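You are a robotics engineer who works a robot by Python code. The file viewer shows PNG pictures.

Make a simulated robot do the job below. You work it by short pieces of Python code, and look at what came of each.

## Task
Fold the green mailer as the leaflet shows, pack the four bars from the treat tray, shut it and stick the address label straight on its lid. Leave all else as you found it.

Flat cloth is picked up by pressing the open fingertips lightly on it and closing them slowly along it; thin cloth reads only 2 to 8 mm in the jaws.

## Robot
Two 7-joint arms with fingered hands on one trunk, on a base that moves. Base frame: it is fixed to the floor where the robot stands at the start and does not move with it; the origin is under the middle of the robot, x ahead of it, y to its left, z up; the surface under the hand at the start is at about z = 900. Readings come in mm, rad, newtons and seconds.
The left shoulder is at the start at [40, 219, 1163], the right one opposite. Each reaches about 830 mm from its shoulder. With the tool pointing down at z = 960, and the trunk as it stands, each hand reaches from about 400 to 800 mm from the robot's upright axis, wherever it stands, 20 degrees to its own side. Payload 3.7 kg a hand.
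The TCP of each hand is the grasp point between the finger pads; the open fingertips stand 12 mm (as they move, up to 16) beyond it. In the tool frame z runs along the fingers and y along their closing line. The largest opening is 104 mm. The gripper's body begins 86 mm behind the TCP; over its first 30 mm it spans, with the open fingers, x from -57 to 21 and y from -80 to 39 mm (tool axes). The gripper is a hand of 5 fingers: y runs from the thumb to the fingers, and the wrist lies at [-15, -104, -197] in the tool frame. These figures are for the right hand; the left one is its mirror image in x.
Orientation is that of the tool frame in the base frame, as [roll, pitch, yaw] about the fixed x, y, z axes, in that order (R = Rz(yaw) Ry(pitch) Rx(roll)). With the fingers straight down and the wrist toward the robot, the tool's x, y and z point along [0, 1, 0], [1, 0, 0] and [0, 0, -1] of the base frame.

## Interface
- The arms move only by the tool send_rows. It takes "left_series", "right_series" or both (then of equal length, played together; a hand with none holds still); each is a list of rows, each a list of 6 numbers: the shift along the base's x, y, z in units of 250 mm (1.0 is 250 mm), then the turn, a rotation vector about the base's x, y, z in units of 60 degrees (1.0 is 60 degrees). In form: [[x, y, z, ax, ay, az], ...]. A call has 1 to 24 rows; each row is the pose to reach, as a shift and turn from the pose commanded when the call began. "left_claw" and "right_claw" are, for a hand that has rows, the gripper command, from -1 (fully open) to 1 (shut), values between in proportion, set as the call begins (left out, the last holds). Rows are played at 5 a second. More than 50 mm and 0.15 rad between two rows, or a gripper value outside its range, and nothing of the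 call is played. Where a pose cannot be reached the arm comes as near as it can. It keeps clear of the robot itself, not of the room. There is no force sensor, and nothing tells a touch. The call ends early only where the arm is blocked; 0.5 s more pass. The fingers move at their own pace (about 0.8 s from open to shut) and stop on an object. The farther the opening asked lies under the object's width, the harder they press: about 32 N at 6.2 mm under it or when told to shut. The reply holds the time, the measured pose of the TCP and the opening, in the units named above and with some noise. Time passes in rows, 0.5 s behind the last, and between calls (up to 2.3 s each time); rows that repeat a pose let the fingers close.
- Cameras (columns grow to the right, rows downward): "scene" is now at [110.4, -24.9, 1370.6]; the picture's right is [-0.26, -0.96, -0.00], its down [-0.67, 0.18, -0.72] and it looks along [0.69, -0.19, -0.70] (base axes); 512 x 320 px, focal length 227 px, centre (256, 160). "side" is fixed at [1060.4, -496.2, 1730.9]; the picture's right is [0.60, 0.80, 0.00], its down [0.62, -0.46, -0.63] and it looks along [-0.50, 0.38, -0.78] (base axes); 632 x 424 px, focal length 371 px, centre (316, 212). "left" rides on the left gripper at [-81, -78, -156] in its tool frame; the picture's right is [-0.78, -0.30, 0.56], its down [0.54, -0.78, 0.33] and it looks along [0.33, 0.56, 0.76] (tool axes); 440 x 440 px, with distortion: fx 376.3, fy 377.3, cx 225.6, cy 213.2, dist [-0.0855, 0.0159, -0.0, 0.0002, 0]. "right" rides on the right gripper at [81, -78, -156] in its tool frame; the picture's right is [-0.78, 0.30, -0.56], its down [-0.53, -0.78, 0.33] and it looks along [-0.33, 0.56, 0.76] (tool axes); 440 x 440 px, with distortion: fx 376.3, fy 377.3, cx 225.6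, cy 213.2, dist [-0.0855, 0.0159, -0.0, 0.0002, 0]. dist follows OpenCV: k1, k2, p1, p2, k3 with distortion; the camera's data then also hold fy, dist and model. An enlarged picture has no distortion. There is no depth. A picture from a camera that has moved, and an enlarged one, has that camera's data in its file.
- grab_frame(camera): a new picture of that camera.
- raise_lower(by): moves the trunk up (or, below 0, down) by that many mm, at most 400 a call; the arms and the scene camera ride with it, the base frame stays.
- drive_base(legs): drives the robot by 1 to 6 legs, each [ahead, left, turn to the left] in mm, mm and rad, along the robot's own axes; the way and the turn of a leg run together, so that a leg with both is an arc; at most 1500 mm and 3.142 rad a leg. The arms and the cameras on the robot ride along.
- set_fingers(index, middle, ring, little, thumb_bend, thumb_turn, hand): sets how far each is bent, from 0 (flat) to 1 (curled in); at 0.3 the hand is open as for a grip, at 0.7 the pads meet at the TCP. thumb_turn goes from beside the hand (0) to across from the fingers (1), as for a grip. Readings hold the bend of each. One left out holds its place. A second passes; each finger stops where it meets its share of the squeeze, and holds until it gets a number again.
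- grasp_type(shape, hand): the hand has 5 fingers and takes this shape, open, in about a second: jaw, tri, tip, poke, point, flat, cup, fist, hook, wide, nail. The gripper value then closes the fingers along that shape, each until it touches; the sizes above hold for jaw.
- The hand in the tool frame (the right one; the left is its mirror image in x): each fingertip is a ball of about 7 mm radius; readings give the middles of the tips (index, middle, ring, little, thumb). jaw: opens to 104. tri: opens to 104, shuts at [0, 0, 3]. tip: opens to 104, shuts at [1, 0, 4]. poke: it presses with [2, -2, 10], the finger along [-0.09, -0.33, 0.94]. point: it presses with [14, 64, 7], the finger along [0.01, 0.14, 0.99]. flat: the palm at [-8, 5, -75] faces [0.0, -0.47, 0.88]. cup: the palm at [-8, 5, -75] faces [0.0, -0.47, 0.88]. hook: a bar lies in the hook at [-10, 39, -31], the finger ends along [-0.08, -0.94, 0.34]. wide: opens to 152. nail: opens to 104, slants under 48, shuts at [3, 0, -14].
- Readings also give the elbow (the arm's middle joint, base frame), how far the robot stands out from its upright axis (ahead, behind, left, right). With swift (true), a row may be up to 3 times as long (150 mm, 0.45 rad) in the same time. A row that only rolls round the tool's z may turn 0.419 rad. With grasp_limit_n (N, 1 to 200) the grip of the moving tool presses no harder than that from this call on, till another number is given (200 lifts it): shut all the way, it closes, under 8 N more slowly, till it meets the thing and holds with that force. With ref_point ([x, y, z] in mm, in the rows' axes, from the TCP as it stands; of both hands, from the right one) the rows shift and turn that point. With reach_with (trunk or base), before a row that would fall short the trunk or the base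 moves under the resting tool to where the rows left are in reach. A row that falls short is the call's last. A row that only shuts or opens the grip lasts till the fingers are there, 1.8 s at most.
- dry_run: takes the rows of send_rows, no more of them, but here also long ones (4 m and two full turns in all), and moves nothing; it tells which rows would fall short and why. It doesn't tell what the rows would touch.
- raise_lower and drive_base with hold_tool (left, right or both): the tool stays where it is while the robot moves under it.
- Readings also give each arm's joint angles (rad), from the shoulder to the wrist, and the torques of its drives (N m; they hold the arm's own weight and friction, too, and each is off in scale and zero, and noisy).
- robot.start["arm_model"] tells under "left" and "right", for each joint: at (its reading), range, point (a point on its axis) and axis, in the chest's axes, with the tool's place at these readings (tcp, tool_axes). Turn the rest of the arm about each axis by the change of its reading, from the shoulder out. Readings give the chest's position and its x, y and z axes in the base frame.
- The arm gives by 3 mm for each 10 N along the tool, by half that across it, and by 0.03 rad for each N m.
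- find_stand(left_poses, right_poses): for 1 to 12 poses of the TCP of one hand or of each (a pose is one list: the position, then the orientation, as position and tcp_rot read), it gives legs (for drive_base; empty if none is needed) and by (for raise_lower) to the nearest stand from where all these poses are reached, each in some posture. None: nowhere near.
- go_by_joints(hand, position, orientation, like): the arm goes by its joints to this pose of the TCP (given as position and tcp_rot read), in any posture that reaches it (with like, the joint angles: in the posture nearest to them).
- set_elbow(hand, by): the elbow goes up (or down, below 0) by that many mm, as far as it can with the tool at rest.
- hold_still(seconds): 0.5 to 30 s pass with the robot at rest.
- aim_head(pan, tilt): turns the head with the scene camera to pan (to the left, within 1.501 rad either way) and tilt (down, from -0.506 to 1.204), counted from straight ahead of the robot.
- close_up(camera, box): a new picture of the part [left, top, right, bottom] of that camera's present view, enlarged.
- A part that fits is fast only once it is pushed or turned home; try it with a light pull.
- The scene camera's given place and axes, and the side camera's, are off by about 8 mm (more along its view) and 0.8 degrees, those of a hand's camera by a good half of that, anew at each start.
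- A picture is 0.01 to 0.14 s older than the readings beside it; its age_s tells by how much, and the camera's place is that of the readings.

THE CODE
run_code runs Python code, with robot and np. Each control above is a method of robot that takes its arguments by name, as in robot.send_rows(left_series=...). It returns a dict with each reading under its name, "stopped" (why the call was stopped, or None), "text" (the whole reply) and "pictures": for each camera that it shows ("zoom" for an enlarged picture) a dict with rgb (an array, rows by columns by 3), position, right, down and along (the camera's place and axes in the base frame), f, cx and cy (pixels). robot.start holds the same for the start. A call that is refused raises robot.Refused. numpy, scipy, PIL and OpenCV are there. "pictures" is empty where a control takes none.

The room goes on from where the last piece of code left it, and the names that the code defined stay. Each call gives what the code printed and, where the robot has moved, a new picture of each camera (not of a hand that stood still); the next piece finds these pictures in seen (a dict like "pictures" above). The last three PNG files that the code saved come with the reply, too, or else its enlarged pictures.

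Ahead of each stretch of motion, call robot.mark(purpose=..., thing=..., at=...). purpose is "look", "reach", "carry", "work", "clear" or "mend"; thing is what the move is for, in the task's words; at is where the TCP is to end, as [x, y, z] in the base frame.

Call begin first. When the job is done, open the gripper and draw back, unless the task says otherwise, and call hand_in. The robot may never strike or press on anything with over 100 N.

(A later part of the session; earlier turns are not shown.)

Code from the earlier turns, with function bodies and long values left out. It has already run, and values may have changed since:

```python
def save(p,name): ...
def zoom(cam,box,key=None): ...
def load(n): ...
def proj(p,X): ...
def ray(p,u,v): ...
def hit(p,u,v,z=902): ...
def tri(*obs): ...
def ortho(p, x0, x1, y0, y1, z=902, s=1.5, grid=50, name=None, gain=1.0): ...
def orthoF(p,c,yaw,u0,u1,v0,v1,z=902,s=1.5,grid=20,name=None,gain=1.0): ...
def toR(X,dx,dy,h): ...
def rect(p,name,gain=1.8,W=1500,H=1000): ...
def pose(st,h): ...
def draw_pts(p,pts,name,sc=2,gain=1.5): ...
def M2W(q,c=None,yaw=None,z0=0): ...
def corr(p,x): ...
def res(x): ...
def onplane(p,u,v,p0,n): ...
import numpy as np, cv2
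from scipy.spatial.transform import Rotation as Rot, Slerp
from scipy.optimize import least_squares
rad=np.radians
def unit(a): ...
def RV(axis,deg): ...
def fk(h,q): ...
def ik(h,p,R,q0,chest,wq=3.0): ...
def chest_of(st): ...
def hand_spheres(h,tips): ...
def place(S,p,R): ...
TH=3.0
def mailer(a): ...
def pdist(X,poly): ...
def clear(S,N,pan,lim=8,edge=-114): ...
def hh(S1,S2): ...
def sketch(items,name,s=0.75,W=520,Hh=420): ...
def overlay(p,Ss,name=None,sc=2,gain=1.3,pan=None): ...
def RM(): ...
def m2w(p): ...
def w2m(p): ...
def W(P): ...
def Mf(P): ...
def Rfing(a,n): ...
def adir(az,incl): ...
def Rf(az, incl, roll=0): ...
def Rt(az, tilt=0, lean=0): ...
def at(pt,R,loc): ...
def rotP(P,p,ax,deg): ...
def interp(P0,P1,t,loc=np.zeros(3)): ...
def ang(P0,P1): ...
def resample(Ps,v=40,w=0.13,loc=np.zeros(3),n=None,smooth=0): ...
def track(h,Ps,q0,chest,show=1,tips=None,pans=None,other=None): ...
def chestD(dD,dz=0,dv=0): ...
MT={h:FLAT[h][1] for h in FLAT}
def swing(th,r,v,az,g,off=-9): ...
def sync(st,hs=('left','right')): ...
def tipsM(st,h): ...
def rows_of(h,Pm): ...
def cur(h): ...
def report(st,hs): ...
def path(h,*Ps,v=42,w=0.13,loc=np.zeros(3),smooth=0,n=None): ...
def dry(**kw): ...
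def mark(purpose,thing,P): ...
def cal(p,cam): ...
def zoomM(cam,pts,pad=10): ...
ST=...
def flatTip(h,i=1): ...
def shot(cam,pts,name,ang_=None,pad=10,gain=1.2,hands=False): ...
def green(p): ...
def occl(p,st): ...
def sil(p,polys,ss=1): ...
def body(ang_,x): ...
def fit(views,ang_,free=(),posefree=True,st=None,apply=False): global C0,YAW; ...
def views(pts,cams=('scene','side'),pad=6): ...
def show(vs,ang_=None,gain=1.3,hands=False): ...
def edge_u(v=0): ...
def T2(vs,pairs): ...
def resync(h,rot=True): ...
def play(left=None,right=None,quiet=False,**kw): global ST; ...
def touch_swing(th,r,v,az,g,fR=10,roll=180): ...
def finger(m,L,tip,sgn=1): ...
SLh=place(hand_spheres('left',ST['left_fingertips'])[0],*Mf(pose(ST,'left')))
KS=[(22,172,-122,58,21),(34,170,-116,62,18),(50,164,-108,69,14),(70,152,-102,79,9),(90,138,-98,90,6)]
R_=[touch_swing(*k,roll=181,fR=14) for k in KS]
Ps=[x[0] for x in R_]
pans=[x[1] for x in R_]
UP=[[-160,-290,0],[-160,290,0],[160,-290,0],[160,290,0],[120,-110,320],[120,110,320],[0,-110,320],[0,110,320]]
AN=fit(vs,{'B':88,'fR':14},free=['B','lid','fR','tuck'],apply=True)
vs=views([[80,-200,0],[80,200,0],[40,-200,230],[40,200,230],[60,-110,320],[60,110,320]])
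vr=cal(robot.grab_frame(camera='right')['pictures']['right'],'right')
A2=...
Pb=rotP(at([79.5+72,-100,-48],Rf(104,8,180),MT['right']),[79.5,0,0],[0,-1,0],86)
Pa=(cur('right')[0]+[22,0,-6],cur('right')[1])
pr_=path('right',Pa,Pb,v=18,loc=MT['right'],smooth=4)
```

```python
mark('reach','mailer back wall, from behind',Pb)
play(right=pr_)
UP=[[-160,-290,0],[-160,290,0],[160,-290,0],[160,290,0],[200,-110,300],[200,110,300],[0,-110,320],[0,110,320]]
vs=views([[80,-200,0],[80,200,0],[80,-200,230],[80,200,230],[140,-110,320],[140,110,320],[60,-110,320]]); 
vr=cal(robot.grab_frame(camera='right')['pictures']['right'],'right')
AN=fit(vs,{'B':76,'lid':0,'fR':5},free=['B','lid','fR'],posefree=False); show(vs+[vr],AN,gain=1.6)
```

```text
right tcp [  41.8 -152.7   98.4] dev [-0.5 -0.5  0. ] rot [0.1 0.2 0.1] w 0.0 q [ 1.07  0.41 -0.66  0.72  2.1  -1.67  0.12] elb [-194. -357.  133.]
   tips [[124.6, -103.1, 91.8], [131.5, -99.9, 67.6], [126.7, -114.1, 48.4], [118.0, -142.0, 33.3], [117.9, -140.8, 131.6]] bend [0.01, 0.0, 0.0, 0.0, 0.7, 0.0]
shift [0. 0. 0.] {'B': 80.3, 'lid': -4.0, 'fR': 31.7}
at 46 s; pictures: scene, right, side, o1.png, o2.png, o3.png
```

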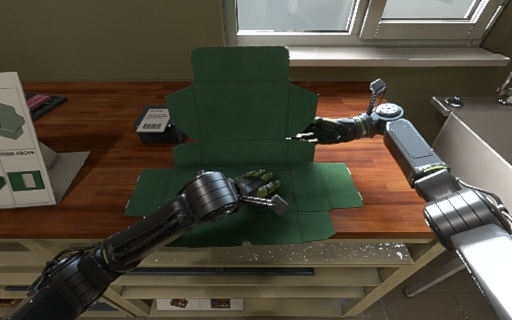

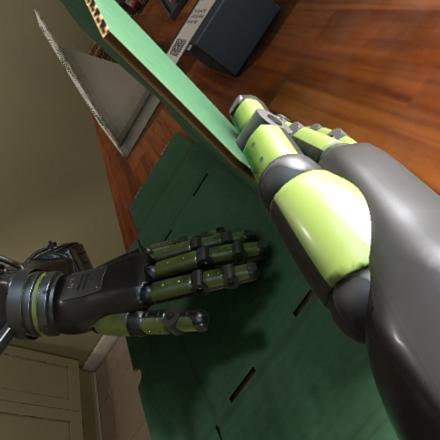

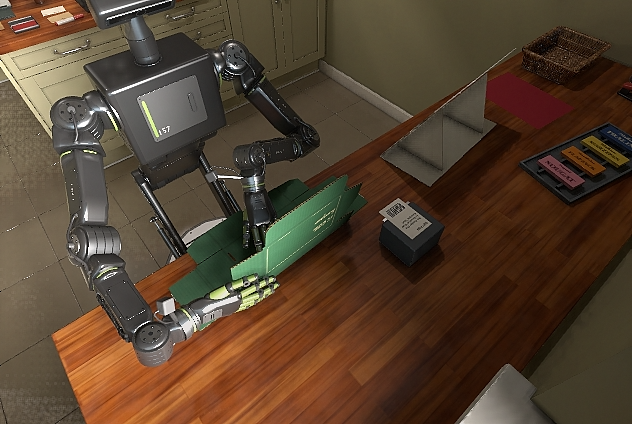

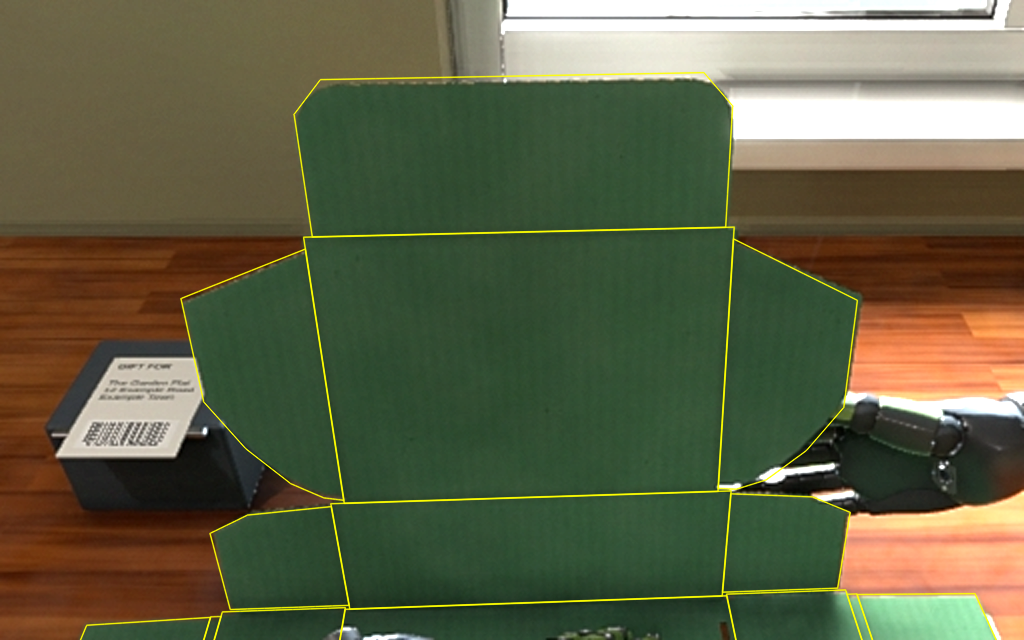

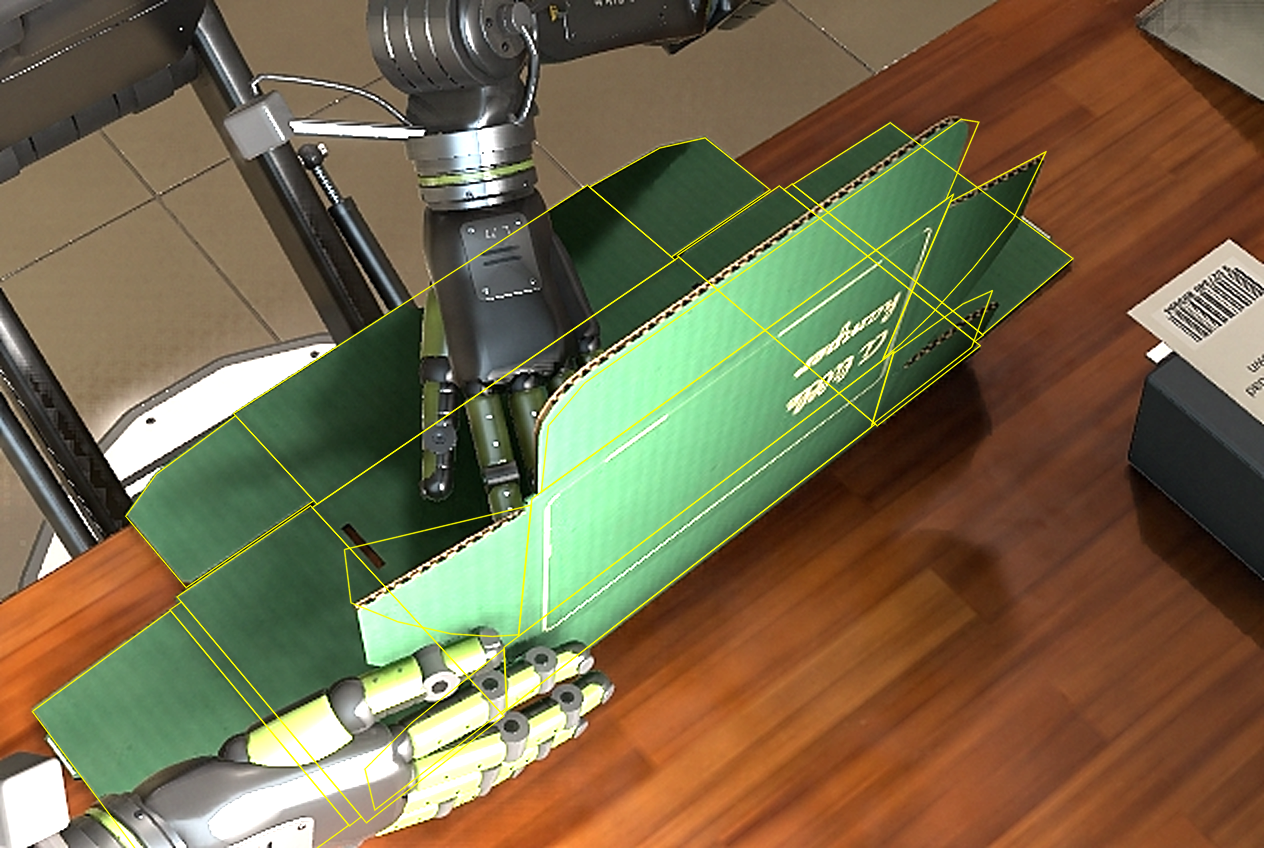

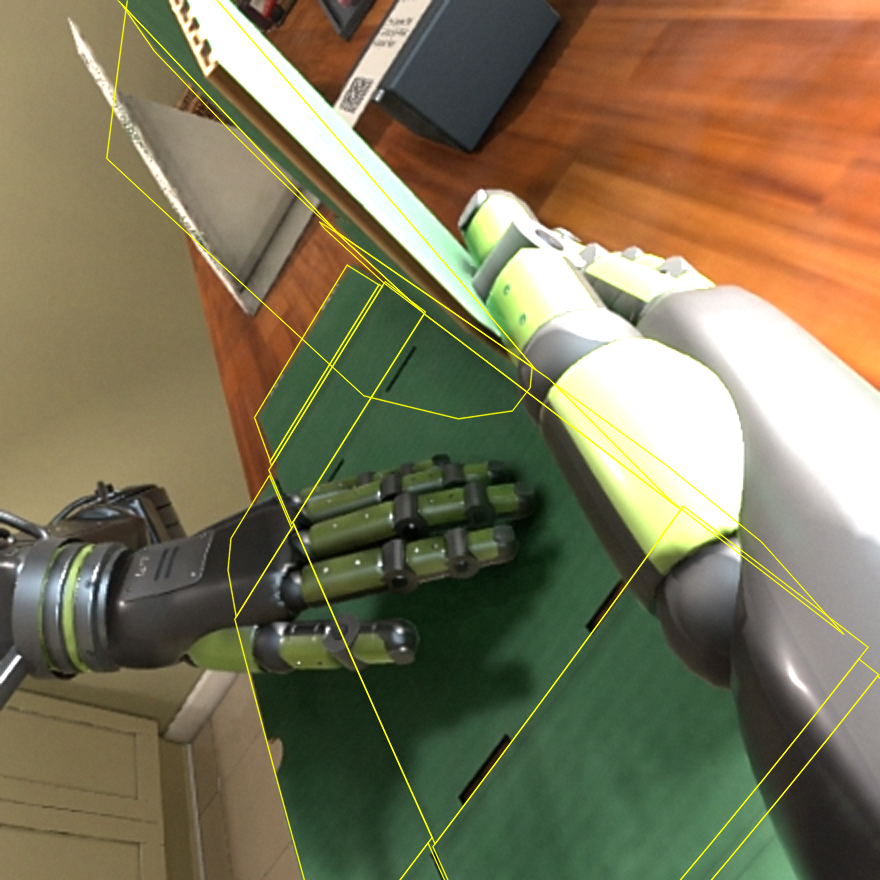

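```python
o=T2(vs,[('lidR',(735,229),(528,498)),('lidL',(305,238),(951,197)),('flapR',(861,297),(357,607)),('flapL',(181,300),(1045,154)),('earL',(211,533),(997,304))])
for k,X in o.items(): print(k,np.degrees(np.arctan2(X[2]-1.5,X[0]-79.5)).round(1),np.hypot(X[2]-1.5,X[0]-79.5).round(1))
a=zoom('right',[210,80,310,200])
```

```text
lidR [ 127.8 -113.1  227.8] [0.0, 0.0]
lidL [129.3 111.5 227.6] [0.3, 0.3]
flapR [ 105.4 -180.4  199. ] [0.3, 0.3]
flapL [122.2 181.9 198. ] [0.2, 0.2]
earL [ 94.8 196.3  55.7] [1.4, 1.4]
lidR 78.0 231.4
lidL 77.6 231.5
flapR 82.5 199.2
flapL 77.7 201.1
earL 74.2 56.3
at 46 s; pictures: 126_zoom.png
```

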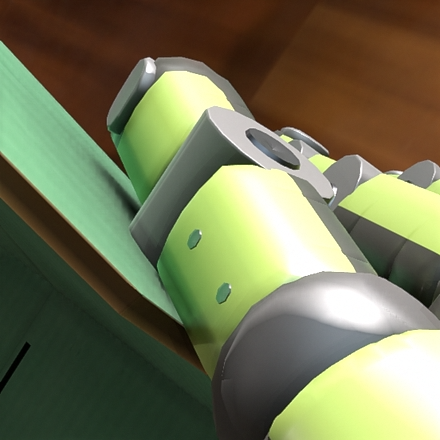

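```python
mark('work','mailer back wall, crease it past upright',cur('right'))
ST=robot.set_fingers(hand='right',index=0.0,middle=0.17,ring=0.17,little=0.0,thumb_bend=0.3,thumb_turn=0.0)
report(ST,['right']); print(ST['right_fingertips'])
SR,NR=hand_spheres('right',ST['right_fingertips']); TR_=np.array(ST['right_fingertips']); 
def wall_push(th,r,v,az,g,roll=180,keys=('B',),ext={}):
    pan=mailer(dict({'B':th,'fR':8},**ext))
    for off in np.arange(-60,10,0.5):
        Px=rotP(at([79.5+r,v,off],Rf(az,g,roll),TR_[1]),[79.5,0,0],[0,-1,0],th); S=place(SR,*Px)
        if min((pdist(S[:,:3],pan[k])-S[:,3]).min() for k in keys)<1.5: break
    return Px,pan,off
R_=[wall_push(*k) for k in [(85,66,-101,104,7),(100,64,-101,105,5),(114,63,-101,106,4)]]
Ps=[x[0] for x in R_]
track('right',Ps,ST['right_joint angles'],chest_of(ST),tips=TR_,pans=[x[1] for x in R_],other=SLh);
```

```text
right tcp [  43.3 -154.7   97. ] dev [ 1.  -2.5 -1.4] rot [ 0.1  0.  -0.1] w 145.1 q [ 1.07  0.41 -0.66  0.72  2.1  -1.67  0.12] elb [-194. -357.  133.]
   tips [[131.4, -107.0, 91.5], [105.6, -104.5, 69.3], [102.6, -115.7, 51.9], [119.7, -144.2, 32.1], [85.1, -198.1, 213.7]] bend [0.0, 0.15, 0.17, 0.0, 0.07, 0.12]
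[[12.2, 96.4, -25.1], [-10.5, 84.0, -2.9], [-30.2, 78.2, -6.6], [-55.1, 76.3, -36.2], [105.4, -22.8, -75.0]]
0 e0/0.00 [ 1.1  0.4 -0.7  0.7  2.1 -1.7  0.1] m0.32(j6) elb [-197. -357.  133.] wr [  97. -365.  126.] ['B:ringT -0', 'eBR:ring 1', 'lid:mid 7', 'fR:thT 8'] hh 70
1 e0/0.00 [ 1.   0.5 -0.7  0.9  2.1 -1.6 -0. ] m0.41(j6) elb [-220. -380.  115.] wr [  72. -364.  130.] ['B:ringT -0', 'eBR:ring 1', 'lid:mid 8', 'fR:thT 5'] hh 61
2 e0/0.00 [ 0.9  0.6 -0.6  1.1  2.1 -1.5 -0.2] m0.51(j6) elb [-246. -399.   98.] wr [  44. -362.  130.] ['B:ringT -0', 'eBR:ring 1', 'fR:thT 3'] hh 50
at 47 s; pictures: scene, right, side
```

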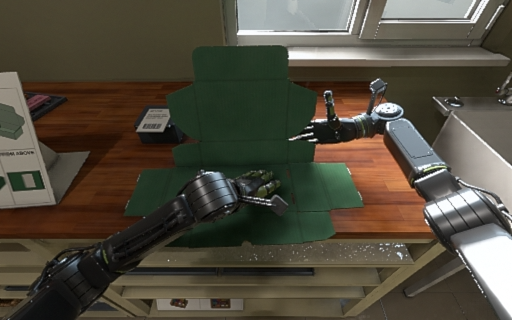

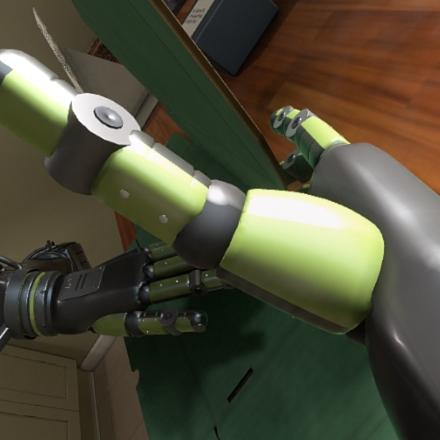

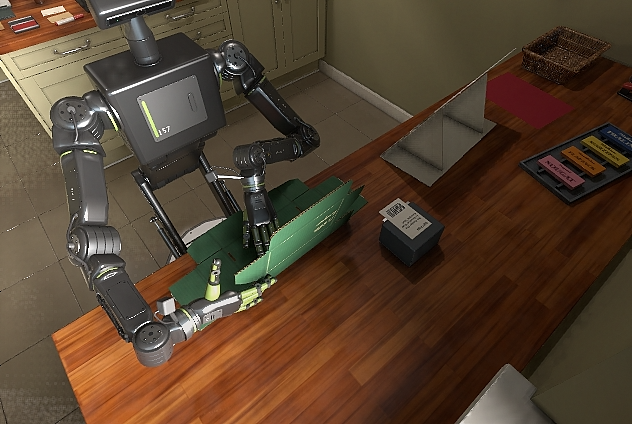

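```python
mark('work','mailer back wall, crease it past upright',Ps[-1])
play(right=path('right',*Ps,v=12,loc=TR_[1])); report(ST,['left'])
LID=[[80,-200,0],[80,200,0],[80,-200,230],[80,200,230],[140,-110,320],[140,110,320],[-50,-110,300],[-50,110,300]]
vs=views(LID); show(vs,{'B':114},gain=1.6)
```

```text
right tcp [  -0.1 -155.3   62.4] dev [ 2.5 -0.8  1.3] rot [ 0.1 -0.1 -0.5] w 148.6 q [ 0.85  0.56 -0.59  1.16  2.04 -1.49 -0.19] elb [-246. -399.   95.]
   tips [[78.9, -102.5, 94.6], [63.8, -101.5, 65.1], [70.0, -115.4, 48.0], [97.0, -142.4, 38.7], [-19.8, -194.8, 186.5]] bend [0.0, 0.16, 0.19, 0.0, 0.35, 0.14]
left tcp [-61.6 -33.1 -13.5] dev [ 0.5 -1.   3.4] rot [-0.1 -1.6 -0.1] w 0.1 q [ 0.7   0.38 -0.95  2.12  0.42 -1.56  0.94] elb [-229.  305.   42.]
   tips [[27.6, -72.1, 19.2], [40.4, -53.9, 8.0], [40.4, -29.2, 7.9], [26.6, -0.1, 15.8], [-20.3, -80.4, 41.4]] bend [0.0, 0.01, 0.01, 0.0, 0.32, 0.0]
at 49 s; pictures: scene, right, side, o1.png, o2.png
```

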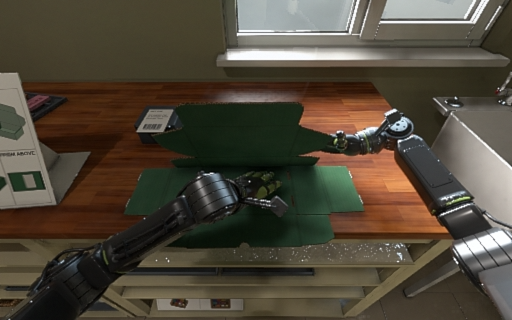

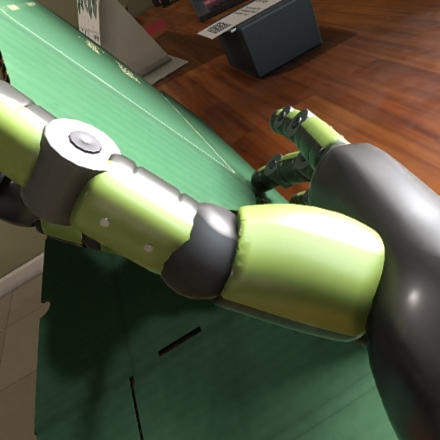

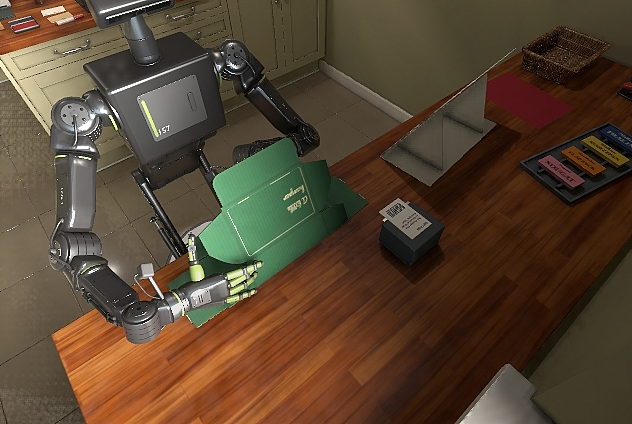

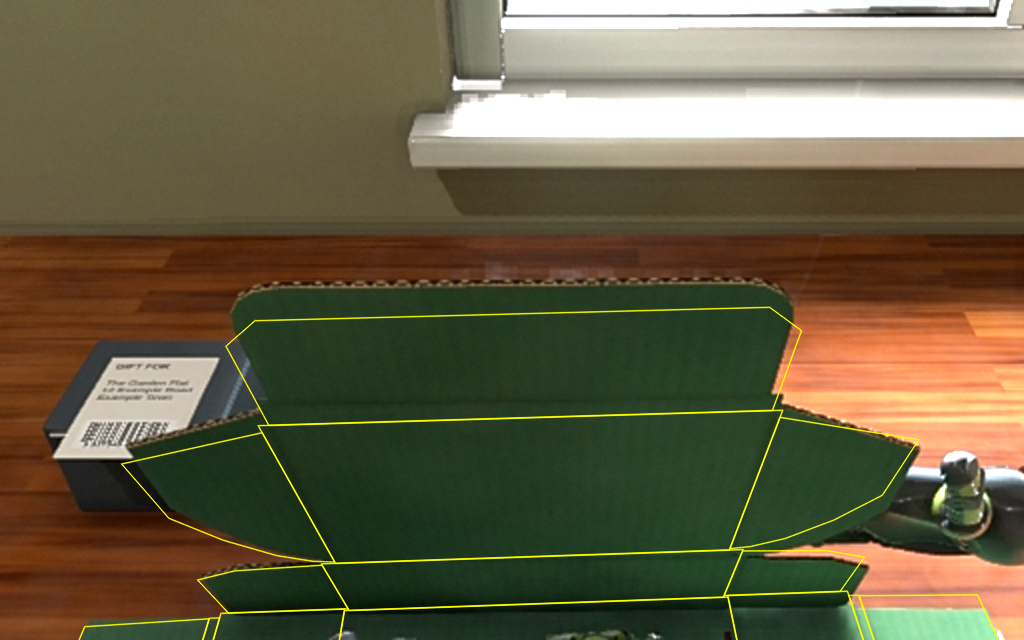

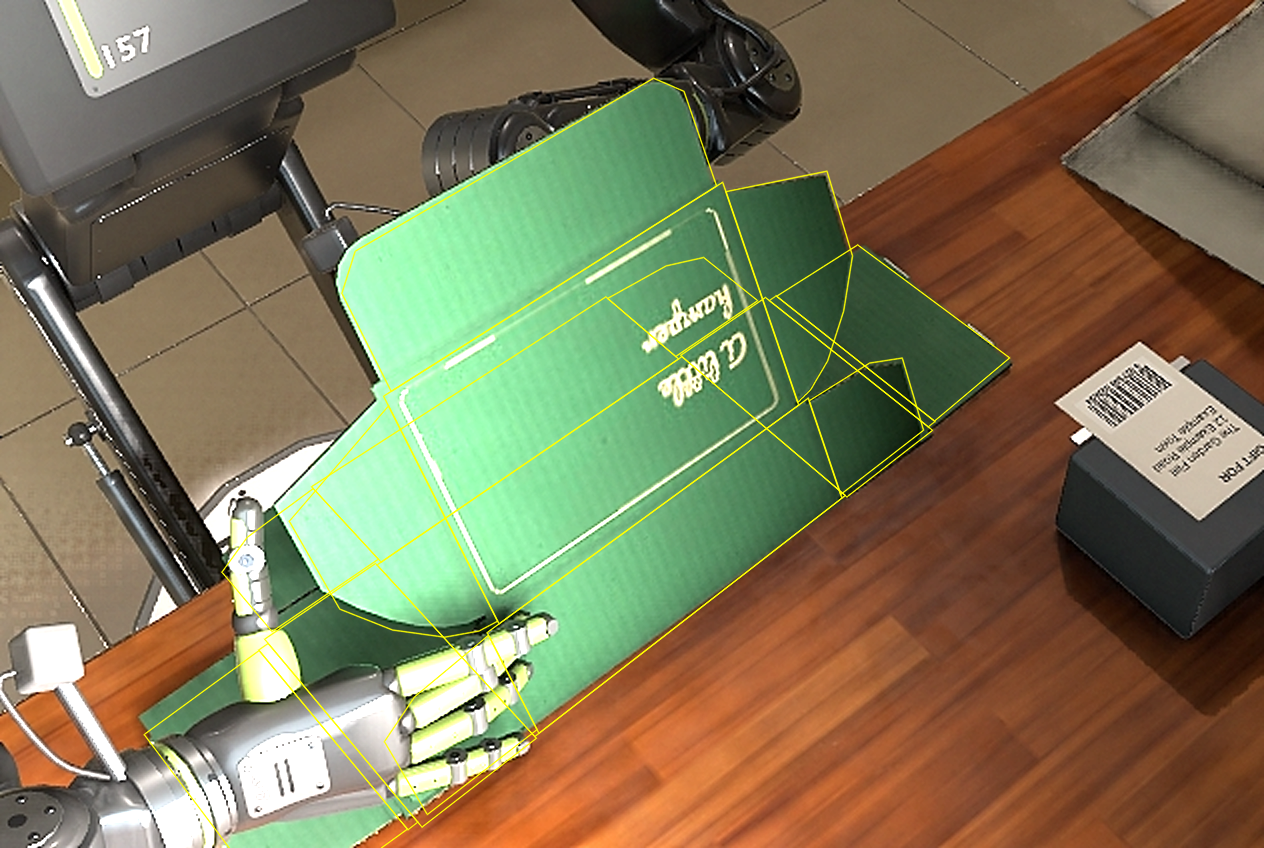

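```python
Pb=wall_push(68,66,-103,100,10)[0]
mark('clear','mailer back wall',Pb)
play(right=path('right',Ps[0],Pb,v=22,loc=TR_[1]))
vs=views(LID+[[-160,-290,0],[-160,290,0]]); AN=fit(vs,{'B':90,'fR':6},free=['B'],apply=True); show(vs,AN,gain=1.6)
```

```text
right tcp [  58.9 -150.4   98.7] dev [-0.2  2.1 -1.6] rot [-0.2  0.   0. ] w 148.6 q [ 1.14  0.31 -0.65  0.43  2.12 -1.76  0.26] elb [-176. -326.  150.]
   tips [[143.8, -105.8, 69.1], [117.9, -101.6, 45.1], [105.0, -111.4, 39.7], [112.8, -138.8, 14.3], [126.4, -204.9, 197.8]] bend [0.0, 0.11, 0.16, 0.0, 0.35, 0.14]
shift [ 5.28 -2.74 -4.47] {'B': 81.1}
C0 [ 540.5 -248.5] yaw 2.11
at 51 s; pictures: scene, right, side, o1.png, o2.png
```

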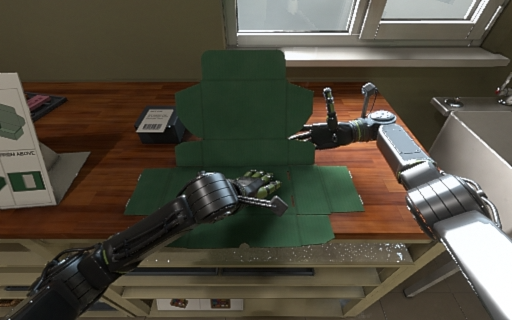

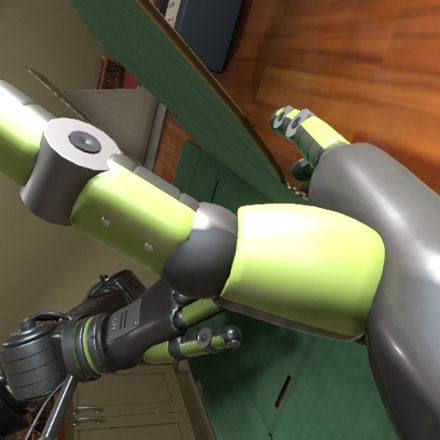

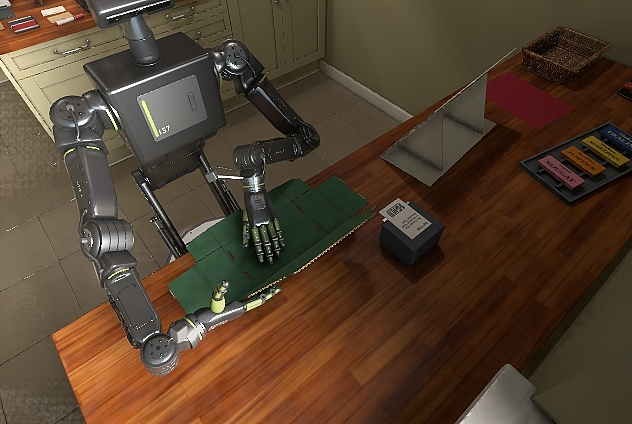

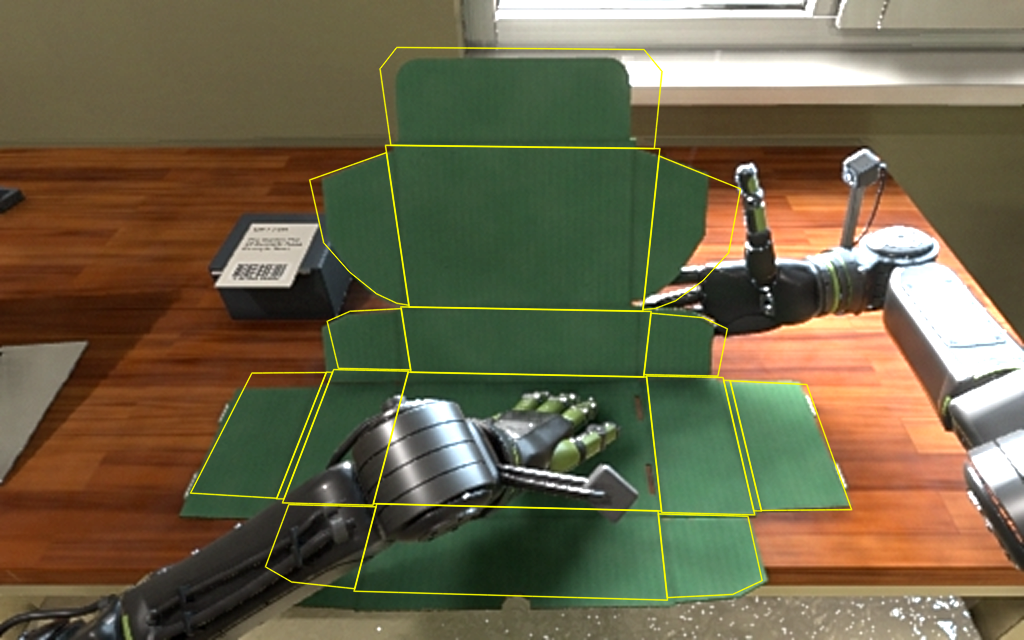

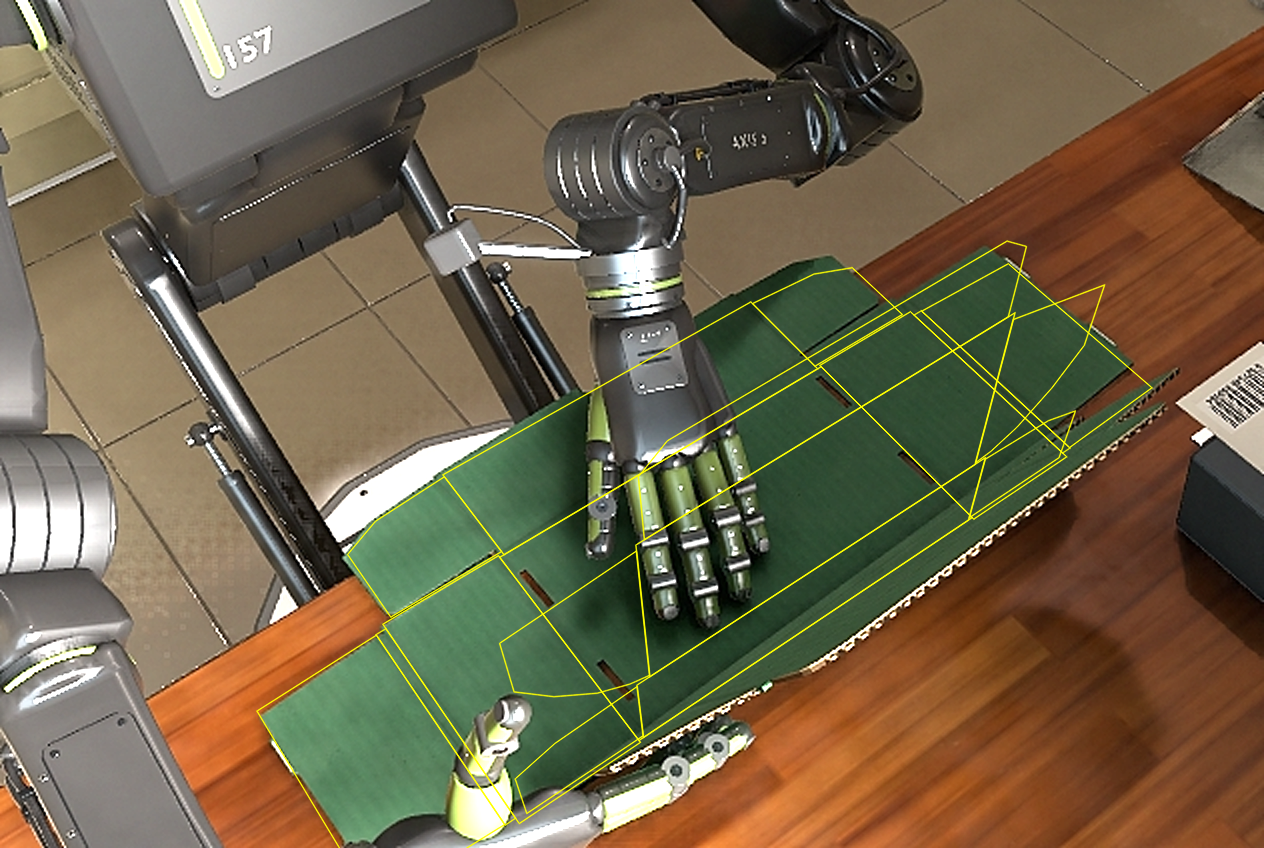

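```python
C0=np.array([534.9,-246.4]); YAW=rad(6.58)
lib7=r'''
from scipy.ndimage import map_coordinates
def mailer(a,zf=1.5):
    g=lambda k:a.get(k,0); out={}
    def H(T,p,ax,deg):
        R=RV(ax,deg); p=np.array(p,float); return (T[0]@R,T[0]@(p-R@p)+T[1])
    def add(n,T,poly):
        q=np.c_[np.array(poly,float),np.full(len(poly),zf)]; out[n]=q@T[0].T+T[1]
    I=(np.eye(3),np.zeros(3)); z=TH/2
    add('base',I,[[-79.5,-123.5],[79.5,-123.5],[79.5,123.5],[-79.5,123.5]])
    for n,e in [('F',-1),('B',1)]:
        T=H(I,[e*79.5,0,z],[0,-e,0],g(n)); add(n,T,[[e*79.5,-120.5],[e*157.5,-120.5],[e*157.5,120.5],[e*79.5,120.5]])
        for m,s in [('L',1),('R',-1)]:
            Te=H(T,[0,s*120.5,z],[s,0,0],g('e'+n+m)); add('e'+n+m,Te,[[e*82.5,s*120.5],[e*155,s*120.5],[e*151.5,s*171],[e*139,s*195.5],[e*82.5,s*195.5]])
        if n=='B':
            Tl=H(T,[157.5,0,z],[0,-1,0],g('lid')); add('lid',Tl,[[157.5,-112.5],[311.5,-112.5],[311.5,112.5],[157.5,112.5]])
            Tt=H(Tl,[311.5,0,z],[0,-1,0],g('tuck')); add('tuck',Tt,[[311.5,-108],[364,-108],[378,-102],[384,-88],[384,88],[378,102],[364,108],[311.5,108]])
            for m,s in [('L',1),('R',-1)]:
                Tf=H(Tl,[0,s*112.5,z],[s,0,0],g('f'+m)); add('f'+m,Tf,[[160,s*112.5],[305,s*112.5],[281,s*181.5],[225,s*181.5],[195,s*163],[171,s*141],[162,s*124]])
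    for m,s in [('L',1),('R',-1)]:
        T=H(I,[0,s*123.5,z],[s,0,0],g('o'+m)); add('o'+m,T,[[-80.5,s*123.5],[80.5,s*123.5],[80.5,s*202],[-80.5,s*202]])
        T=H(T,[0,s*202,z],[s,0,0],g('i'+m)/2); add('s'+m,T,[[-76.5,s*202],[76.5,s*202],[76.5,s*208.5],[-76.5,s*208.5]])
        T=H(T,[0,s*208.5,z],[s,0,0],g('i'+m)/2); add('i'+m,T,[[-76.5,s*208.5],[76.5,s*208.5],[73.5,s*285],[-73.5,s*285]])
    return out
def corner(ang_,x,key):
    q=mailer(ang_)[key[0]][key[1]]; return m2w(Rot.from_euler('z',rad(x[2])).as_matrix()@q+[x[0],x[1],0])
def pfit(vs,obs,ang_,free=(),posefree=True,apply=True):
    # obs: (view, (panel,vertex), (u,v) in the doubled picture)
    global C0,YAW
    ang_=dict(ang_); a0=[ang_.get(k,0) for k in free]
    def f(y):
        a=dict(ang_); a.update(zip(free,y[3:])); x=y[:3]*posefree
        return np.r_[np.concatenate([proj(vs[i],corner(a,x,k))-np.array(u)/2 for i,k,u in obs]),y[:3]*0.01,(y[3:]-a0)*0.005]
    s=least_squares(f,np.r_[0,0,0,a0],loss='soft_l1',f_scale=2); x=s.x
    ang_.update({k:round(float(v),1) for k,v in zip(free,x[3:])})
    print('shift',x[:3].round(2),{k:ang_[k] for k in free},'res',np.abs(s.fun[:2*len(obs)]).reshape(-1,2).max(1).round(1))
    if apply and posefree:
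        C0=m2w([x[0],x[1],0])[:2]; YAW=YAW+rad(x[2]); print('C0',C0.round(1),'yaw',np.degrees(YAW).round(2))
    return ang_
'''
exec(lib7)
AN=pfit(vs,[(0,('iL',3),(181,517)),(0,('iR',3),(851,509)),(1,('iR',3),(258,712)),(1,('iL',3),(985,247)),(1,('iL',2),(1133,363)),(0,('iR',2),(803,383)),(0,('lid',1),(634,139)),(0,('fL',2),(322,183)),(0,('fR',2),(707,177)),(1,('fL',2),(1177,372)),(0,('eBL',3),(324,331)),(1,('eBL',3),(1078,415))],{'B':65},free=['B','lid','fR'])
vr=cal(robot.grab_frame(camera='right')['pictures']['right'],'right')
show(vs+[vr],AN,gain=1.6)
SRn,_=hand_spheres('right',ST['right_fingertips']); print(clear(place(SRn,*Mf(pose(ST,'right'))),NR,mailer(AN),lim=15))
```

```text
shift [-6.2  -0.23 -2.04] {'B': 61.2, 'lid': -4.0, 'fR': -4.6} res [0.3 0.4 1.2 0.5 0.9 1.1 1.5 2.4 0.6 1.4 2.  0.9]
C0 [ 528.8 -247.3] yaw 4.54
['B:ringT 4', 'eBR:ring 5', 'lid:mid 15', 'fR:idx 6', 'table:litT 7']
at 51 s; pictures: o1.png, o2.png, o3.png
```

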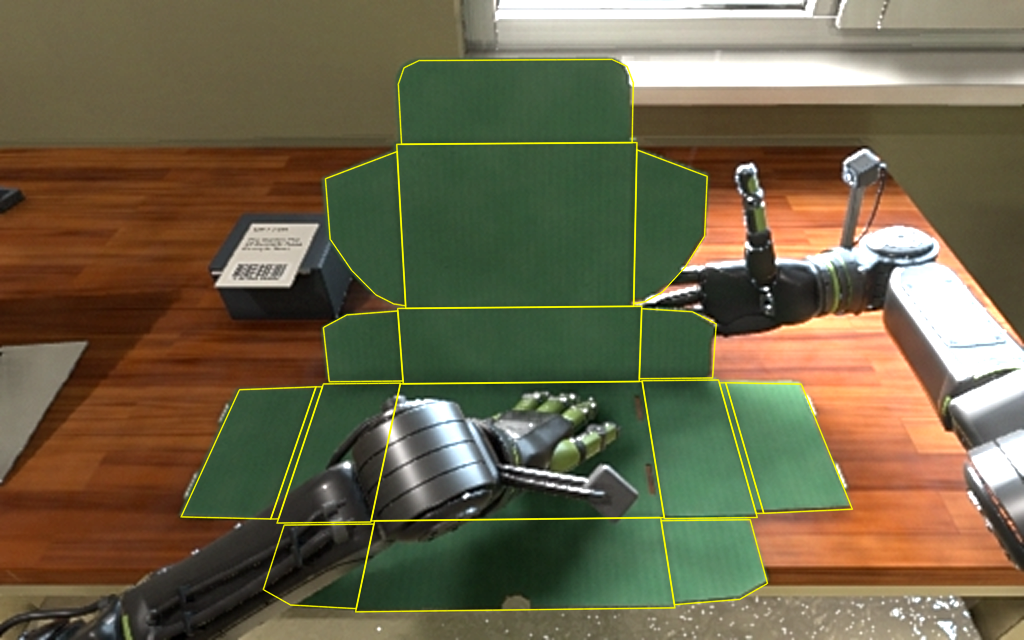

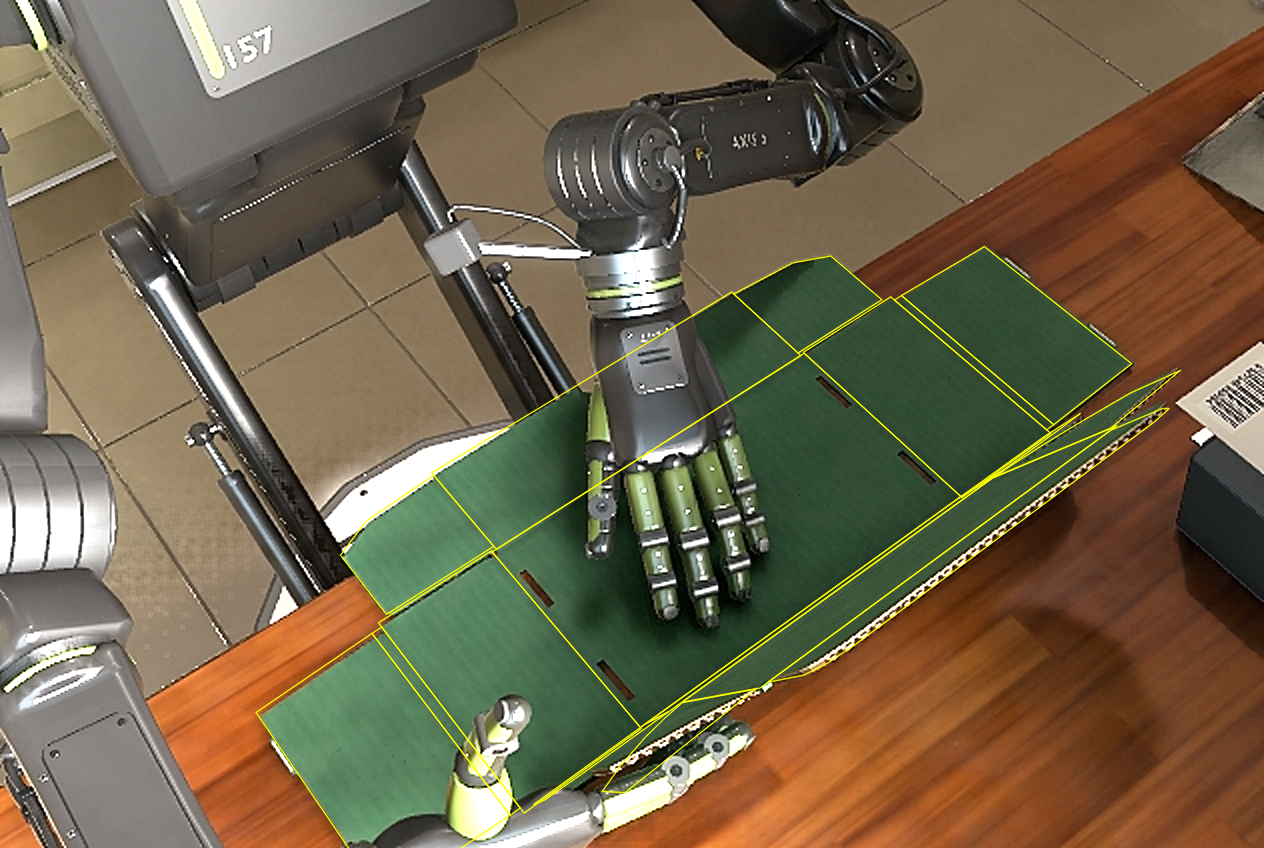

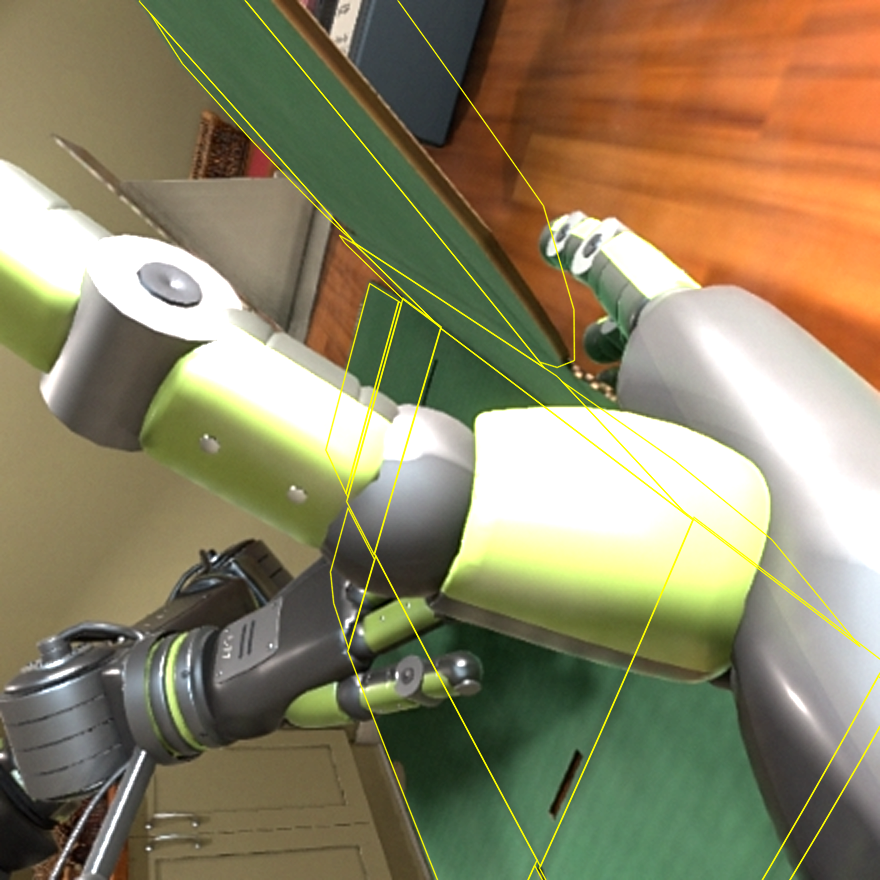

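```python
TL_=np.array(ST['left_fingertips']); SL,NL=hand_spheres('left',TL_); TR_=np.array(ST['right_fingertips']); SR,NR=hand_spheres('right',TR_)
print(TL_,TR_,sep='\n')
for inc,ro in [(18,-5),(20,-6),(22,-8)]:
    Hq=at([5,-72,10],Rf(-24,inc,ro),TL_[1]); print(inc,(TL_@Hq[1].T+Hq[0]).round(1).tolist())
    print([ (th,clear(place(SL,*Hq),NL,mailer({'B':th}),lim=12)) for th in (140,150)])
Hq=at([5,-72,10],Rf(-24,21,-7),TL_[1]); SLh=place(SL,*Hq)
track('left',[Hq],ST['left_joint angles'],chest_of(ST))
R_=[wall_push(*k) for k in [(75,66,-99,102,7),(95,65,-97,104,2),(115,65,-95,104,-6),(138,65,-95,102,-16),(150,65,-95,100,-22)]]
Ps=[x[0] for x in R_]
track('right',Ps,ST['right_joint angles'],chest_of(ST),tips=TR_,pans=[x[1] for x in R_],other=SLh)
sketch([(R_[i][1],[(place(SR,*Ps[i]),(200,0,0)),(SLh,(0,0,200))]) for i in (1,3)],'o1.png',s=0.62)
```

```text
[[-12.7  98.4 -26.5]
 [ 10.6 107.4 -20.2]
 [ 33.6 100.9 -28.6]
 [ 53.9  73.8 -33.5]
 [-39.9  56.8 -46.3]]
[[ 12.2  96.4 -25.1]
 [-18.5  91.2  -7.9]
 [-29.9  78.5  -7.5]
 [-55.1  76.3 -36.2]
 [105.7 -28.7 -73.2]]
18 [[-13.7, -89.2, 14.5], [5.0, -72.0, 10.0], [5.5, -46.9, 13.5], [-11.9, -18.3, 6.4], [-66.4, -96.4, 19.7]]
[(140, ['base:litT -4', 'F:th 10', 'table:litT -1']), (150, ['base:litT -4', 'F:th 10', 'table:litT -1'])]
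20 [[-13.4, -89.3, 15.2], [5.0, -72.0, 10.0], [5.5, -46.9, 13.4], [-12.4, -18.4, 7.0], [-65.8, -96.8, 22.5]]
[(140, ['base:litT -3', 'table:litT -0']), (150, ['base:litT -3', 'tuck:wrist 10', 'table:litT -0'])]
22 [[-12.9, -89.4, 16.3], [5.0, -72.0, 10.0], [5.3, -46.8, 13.0], [-13.2, -18.7, 6.9], [-64.9, -97.5, 26.1]]
[(140, ['base:litT -3', 'table:litT -0']), (150, ['base:litT -3', 'tuck:wrist 2', 'table:litT -0'])]
0 e0/0.00 [ 0.5  0.4 -1.1  2.2 -0.1 -1.4  1. ] m0.28(j4) elb [-285.  307.    9.] wr [-229.   37.  109.] 
0 e0/0.00 [ 1.1  0.4 -0.6  0.7  2.1 -1.7  0.3] m0.30(j6) elb [-176. -358.  134.] wr [ 117. -364.  120.] ['B:ringT -0', 'eBR:ring 1'] hh 98
1 e0/0.00 [ 1.   0.5 -0.6  0.9  2.1 -1.7  0. ] m0.36(j6) elb [-196. -383.  119.] wr [  96. -360.  136.] ['B:ringT -0', 'eBR:ring 2'] hh 84
2 e0/0.00 [ 1.   0.5 -0.7  1.   2.1 -1.6 -0.2] m0.36(j6) elb [-206. -397.  117.] wr [  82. -354.  148.] ['B:ringT -0', 'eBR:ring 4'] hh 68
3 e0/0.00 [ 0.9  0.6 -0.7  1.2  2.  -1.6 -0.5] m0.41(j6) elb [-219. -414.  116.] wr [  63. -344.  163.] ['B:ringT -0', 'eBR:ring 5'] hh 48
4 e0/0.00 [ 0.9  0.6 -0.7  1.3  1.9 -1.6 -0.7] m0.45(j6) elb [-224. -424.  120.] wr [  51. -335.  172.] ['B:ringT -0', 'eBR:ring 5'] hh 35
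at 51 s; pictures: o1.png
```

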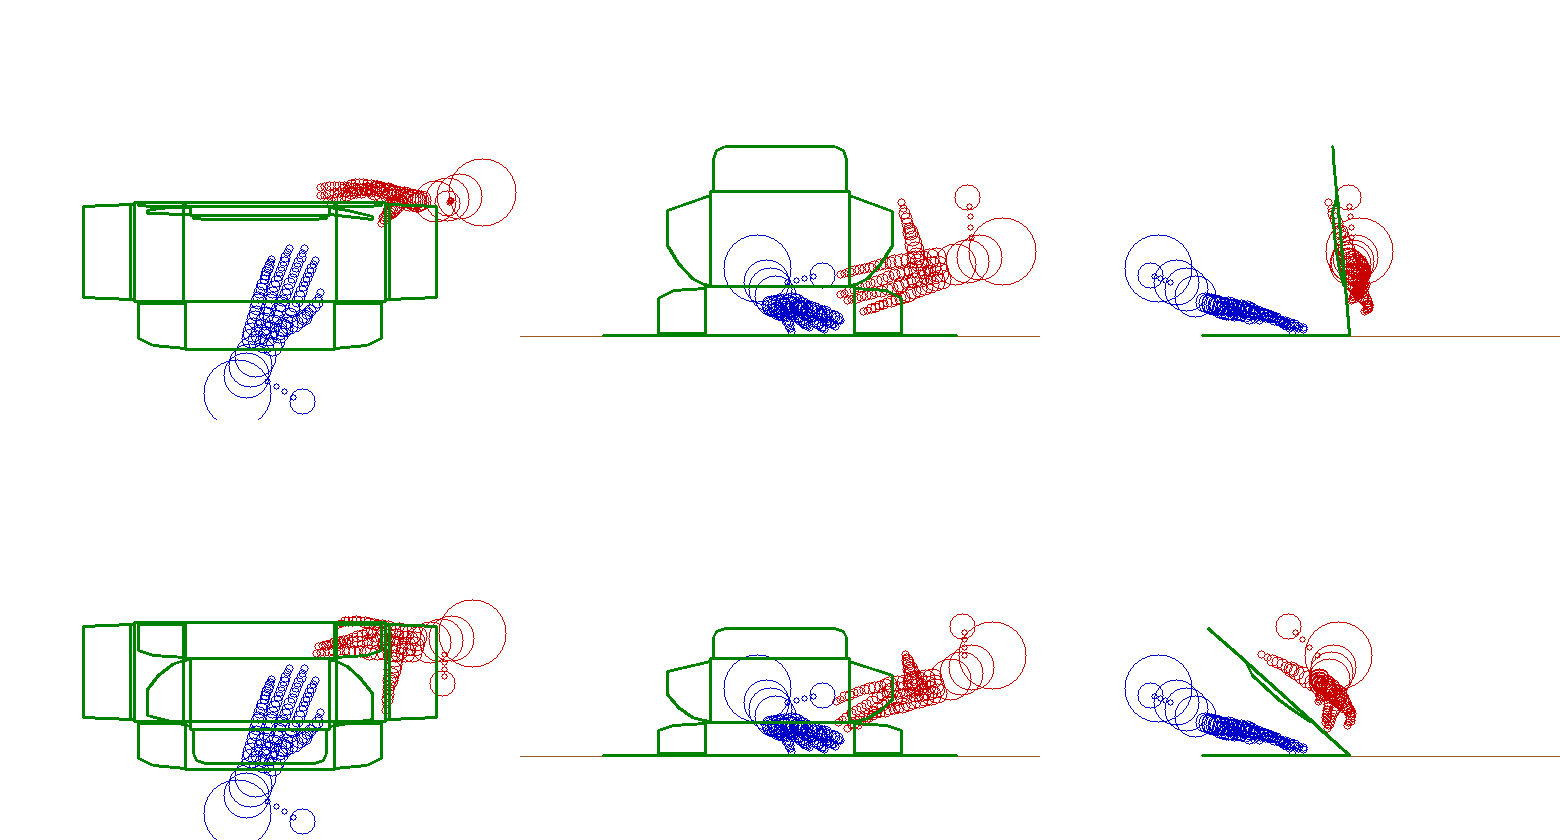

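```python
Rq=Rf(-24,21,-3); Hq=at([5,-72,0],Rq,TL_[1])
c=cur('left')
pl_=path('left',(c[0]+[0,0,20],c[1]),at([8,-70,24],Rq,TL_[1]),v=22,loc=TL_[1],smooth=3)+resample([at([8,-70,24],Rq,TL_[1]),Hq],v=9)
mark('work','mailer base, hold it down',Hq)
play(left=pl_)
mark('work','mailer back wall, crease it deeper',Ps[3])
pr_=path('right',*Ps[:4],v=14,w=0.1,loc=TR_[1],smooth=4); dry(right=pr_)
play(right=pr_); report(ST,['left'])
vs=views([[-160,-290,0],[-160,290,0],[100,-290,0],[100,290,0],[-150,-110,220],[-150,110,220]]); show(vs,{'B':138},gain=1.4)
```

```text
left tcp [-87.6 -47.3 -48.2] dev [ 0.3 -0.2  4.8] rot [-0.  -1.4  0.1] w 0.1 q [ 0.52  0.45 -1.19  2.24 -0.13 -1.35  1.  ] elb [-281.  314.   12.]
   tips [[-14.8, -89.3, 10.9], [3.3, -72.0, 9.1], [4.2, -47.9, 10.0], [-10.9, -16.9, 8.9], [-67.6, -96.3, 16.3]] bend [0.0, 0.0, 0.0, 0.0, 0.32, 0.0]
every row is in reach
right fingertips at the last pose, as now bent (base frame): [[566.0, -335.0, 988.0], [567.0, -343.0, 954.0], [581.0, -352.0, 945.0], [615.0, -368.0, 949.0], [482.0, -454.0, 1063.0]]
right tcp [ -13.1 -169.    46.3] dev [1.  0.8 1. ] rot [ 0.2 -0.1 -0.4] w 148.7 q [ 0.91  0.58 -0.64  1.23  1.93 -1.62 -0.49] elb [-219. -409.  108.]
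   tips [[31.9, -90.4, 89.7], [17.9, -101.0, 57.1], [43.5, -110.0, 46.4], [78.5, -127.0, 50.3], [-61.8, -201.6, 164.2]] bend [0.0, 0.2, 0.18, 0.0, 0.35, 0.14]
left tcp [-85.6 -47.9 -47.3] dev [ 2.2 -0.9  5.7] rot [-0.4 -2.   0.2] w 96.0 q [ 0.52  0.45 -1.2   2.24 -0.14 -1.34  1.  ] elb [-283.  312.    9.]
   tips [[-13.0, -86.8, 10.7], [4.4, -71.9, 7.9], [4.1, -47.1, 8.0], [-11.0, -18.0, 10.4], [-66.2, -96.6, 17.7]] bend [0.0, 0.0, 0.0, 0.01, 0.32, 0.0]
at 56 s; pictures: scene, right, left, side, o1.png, o2.png
```

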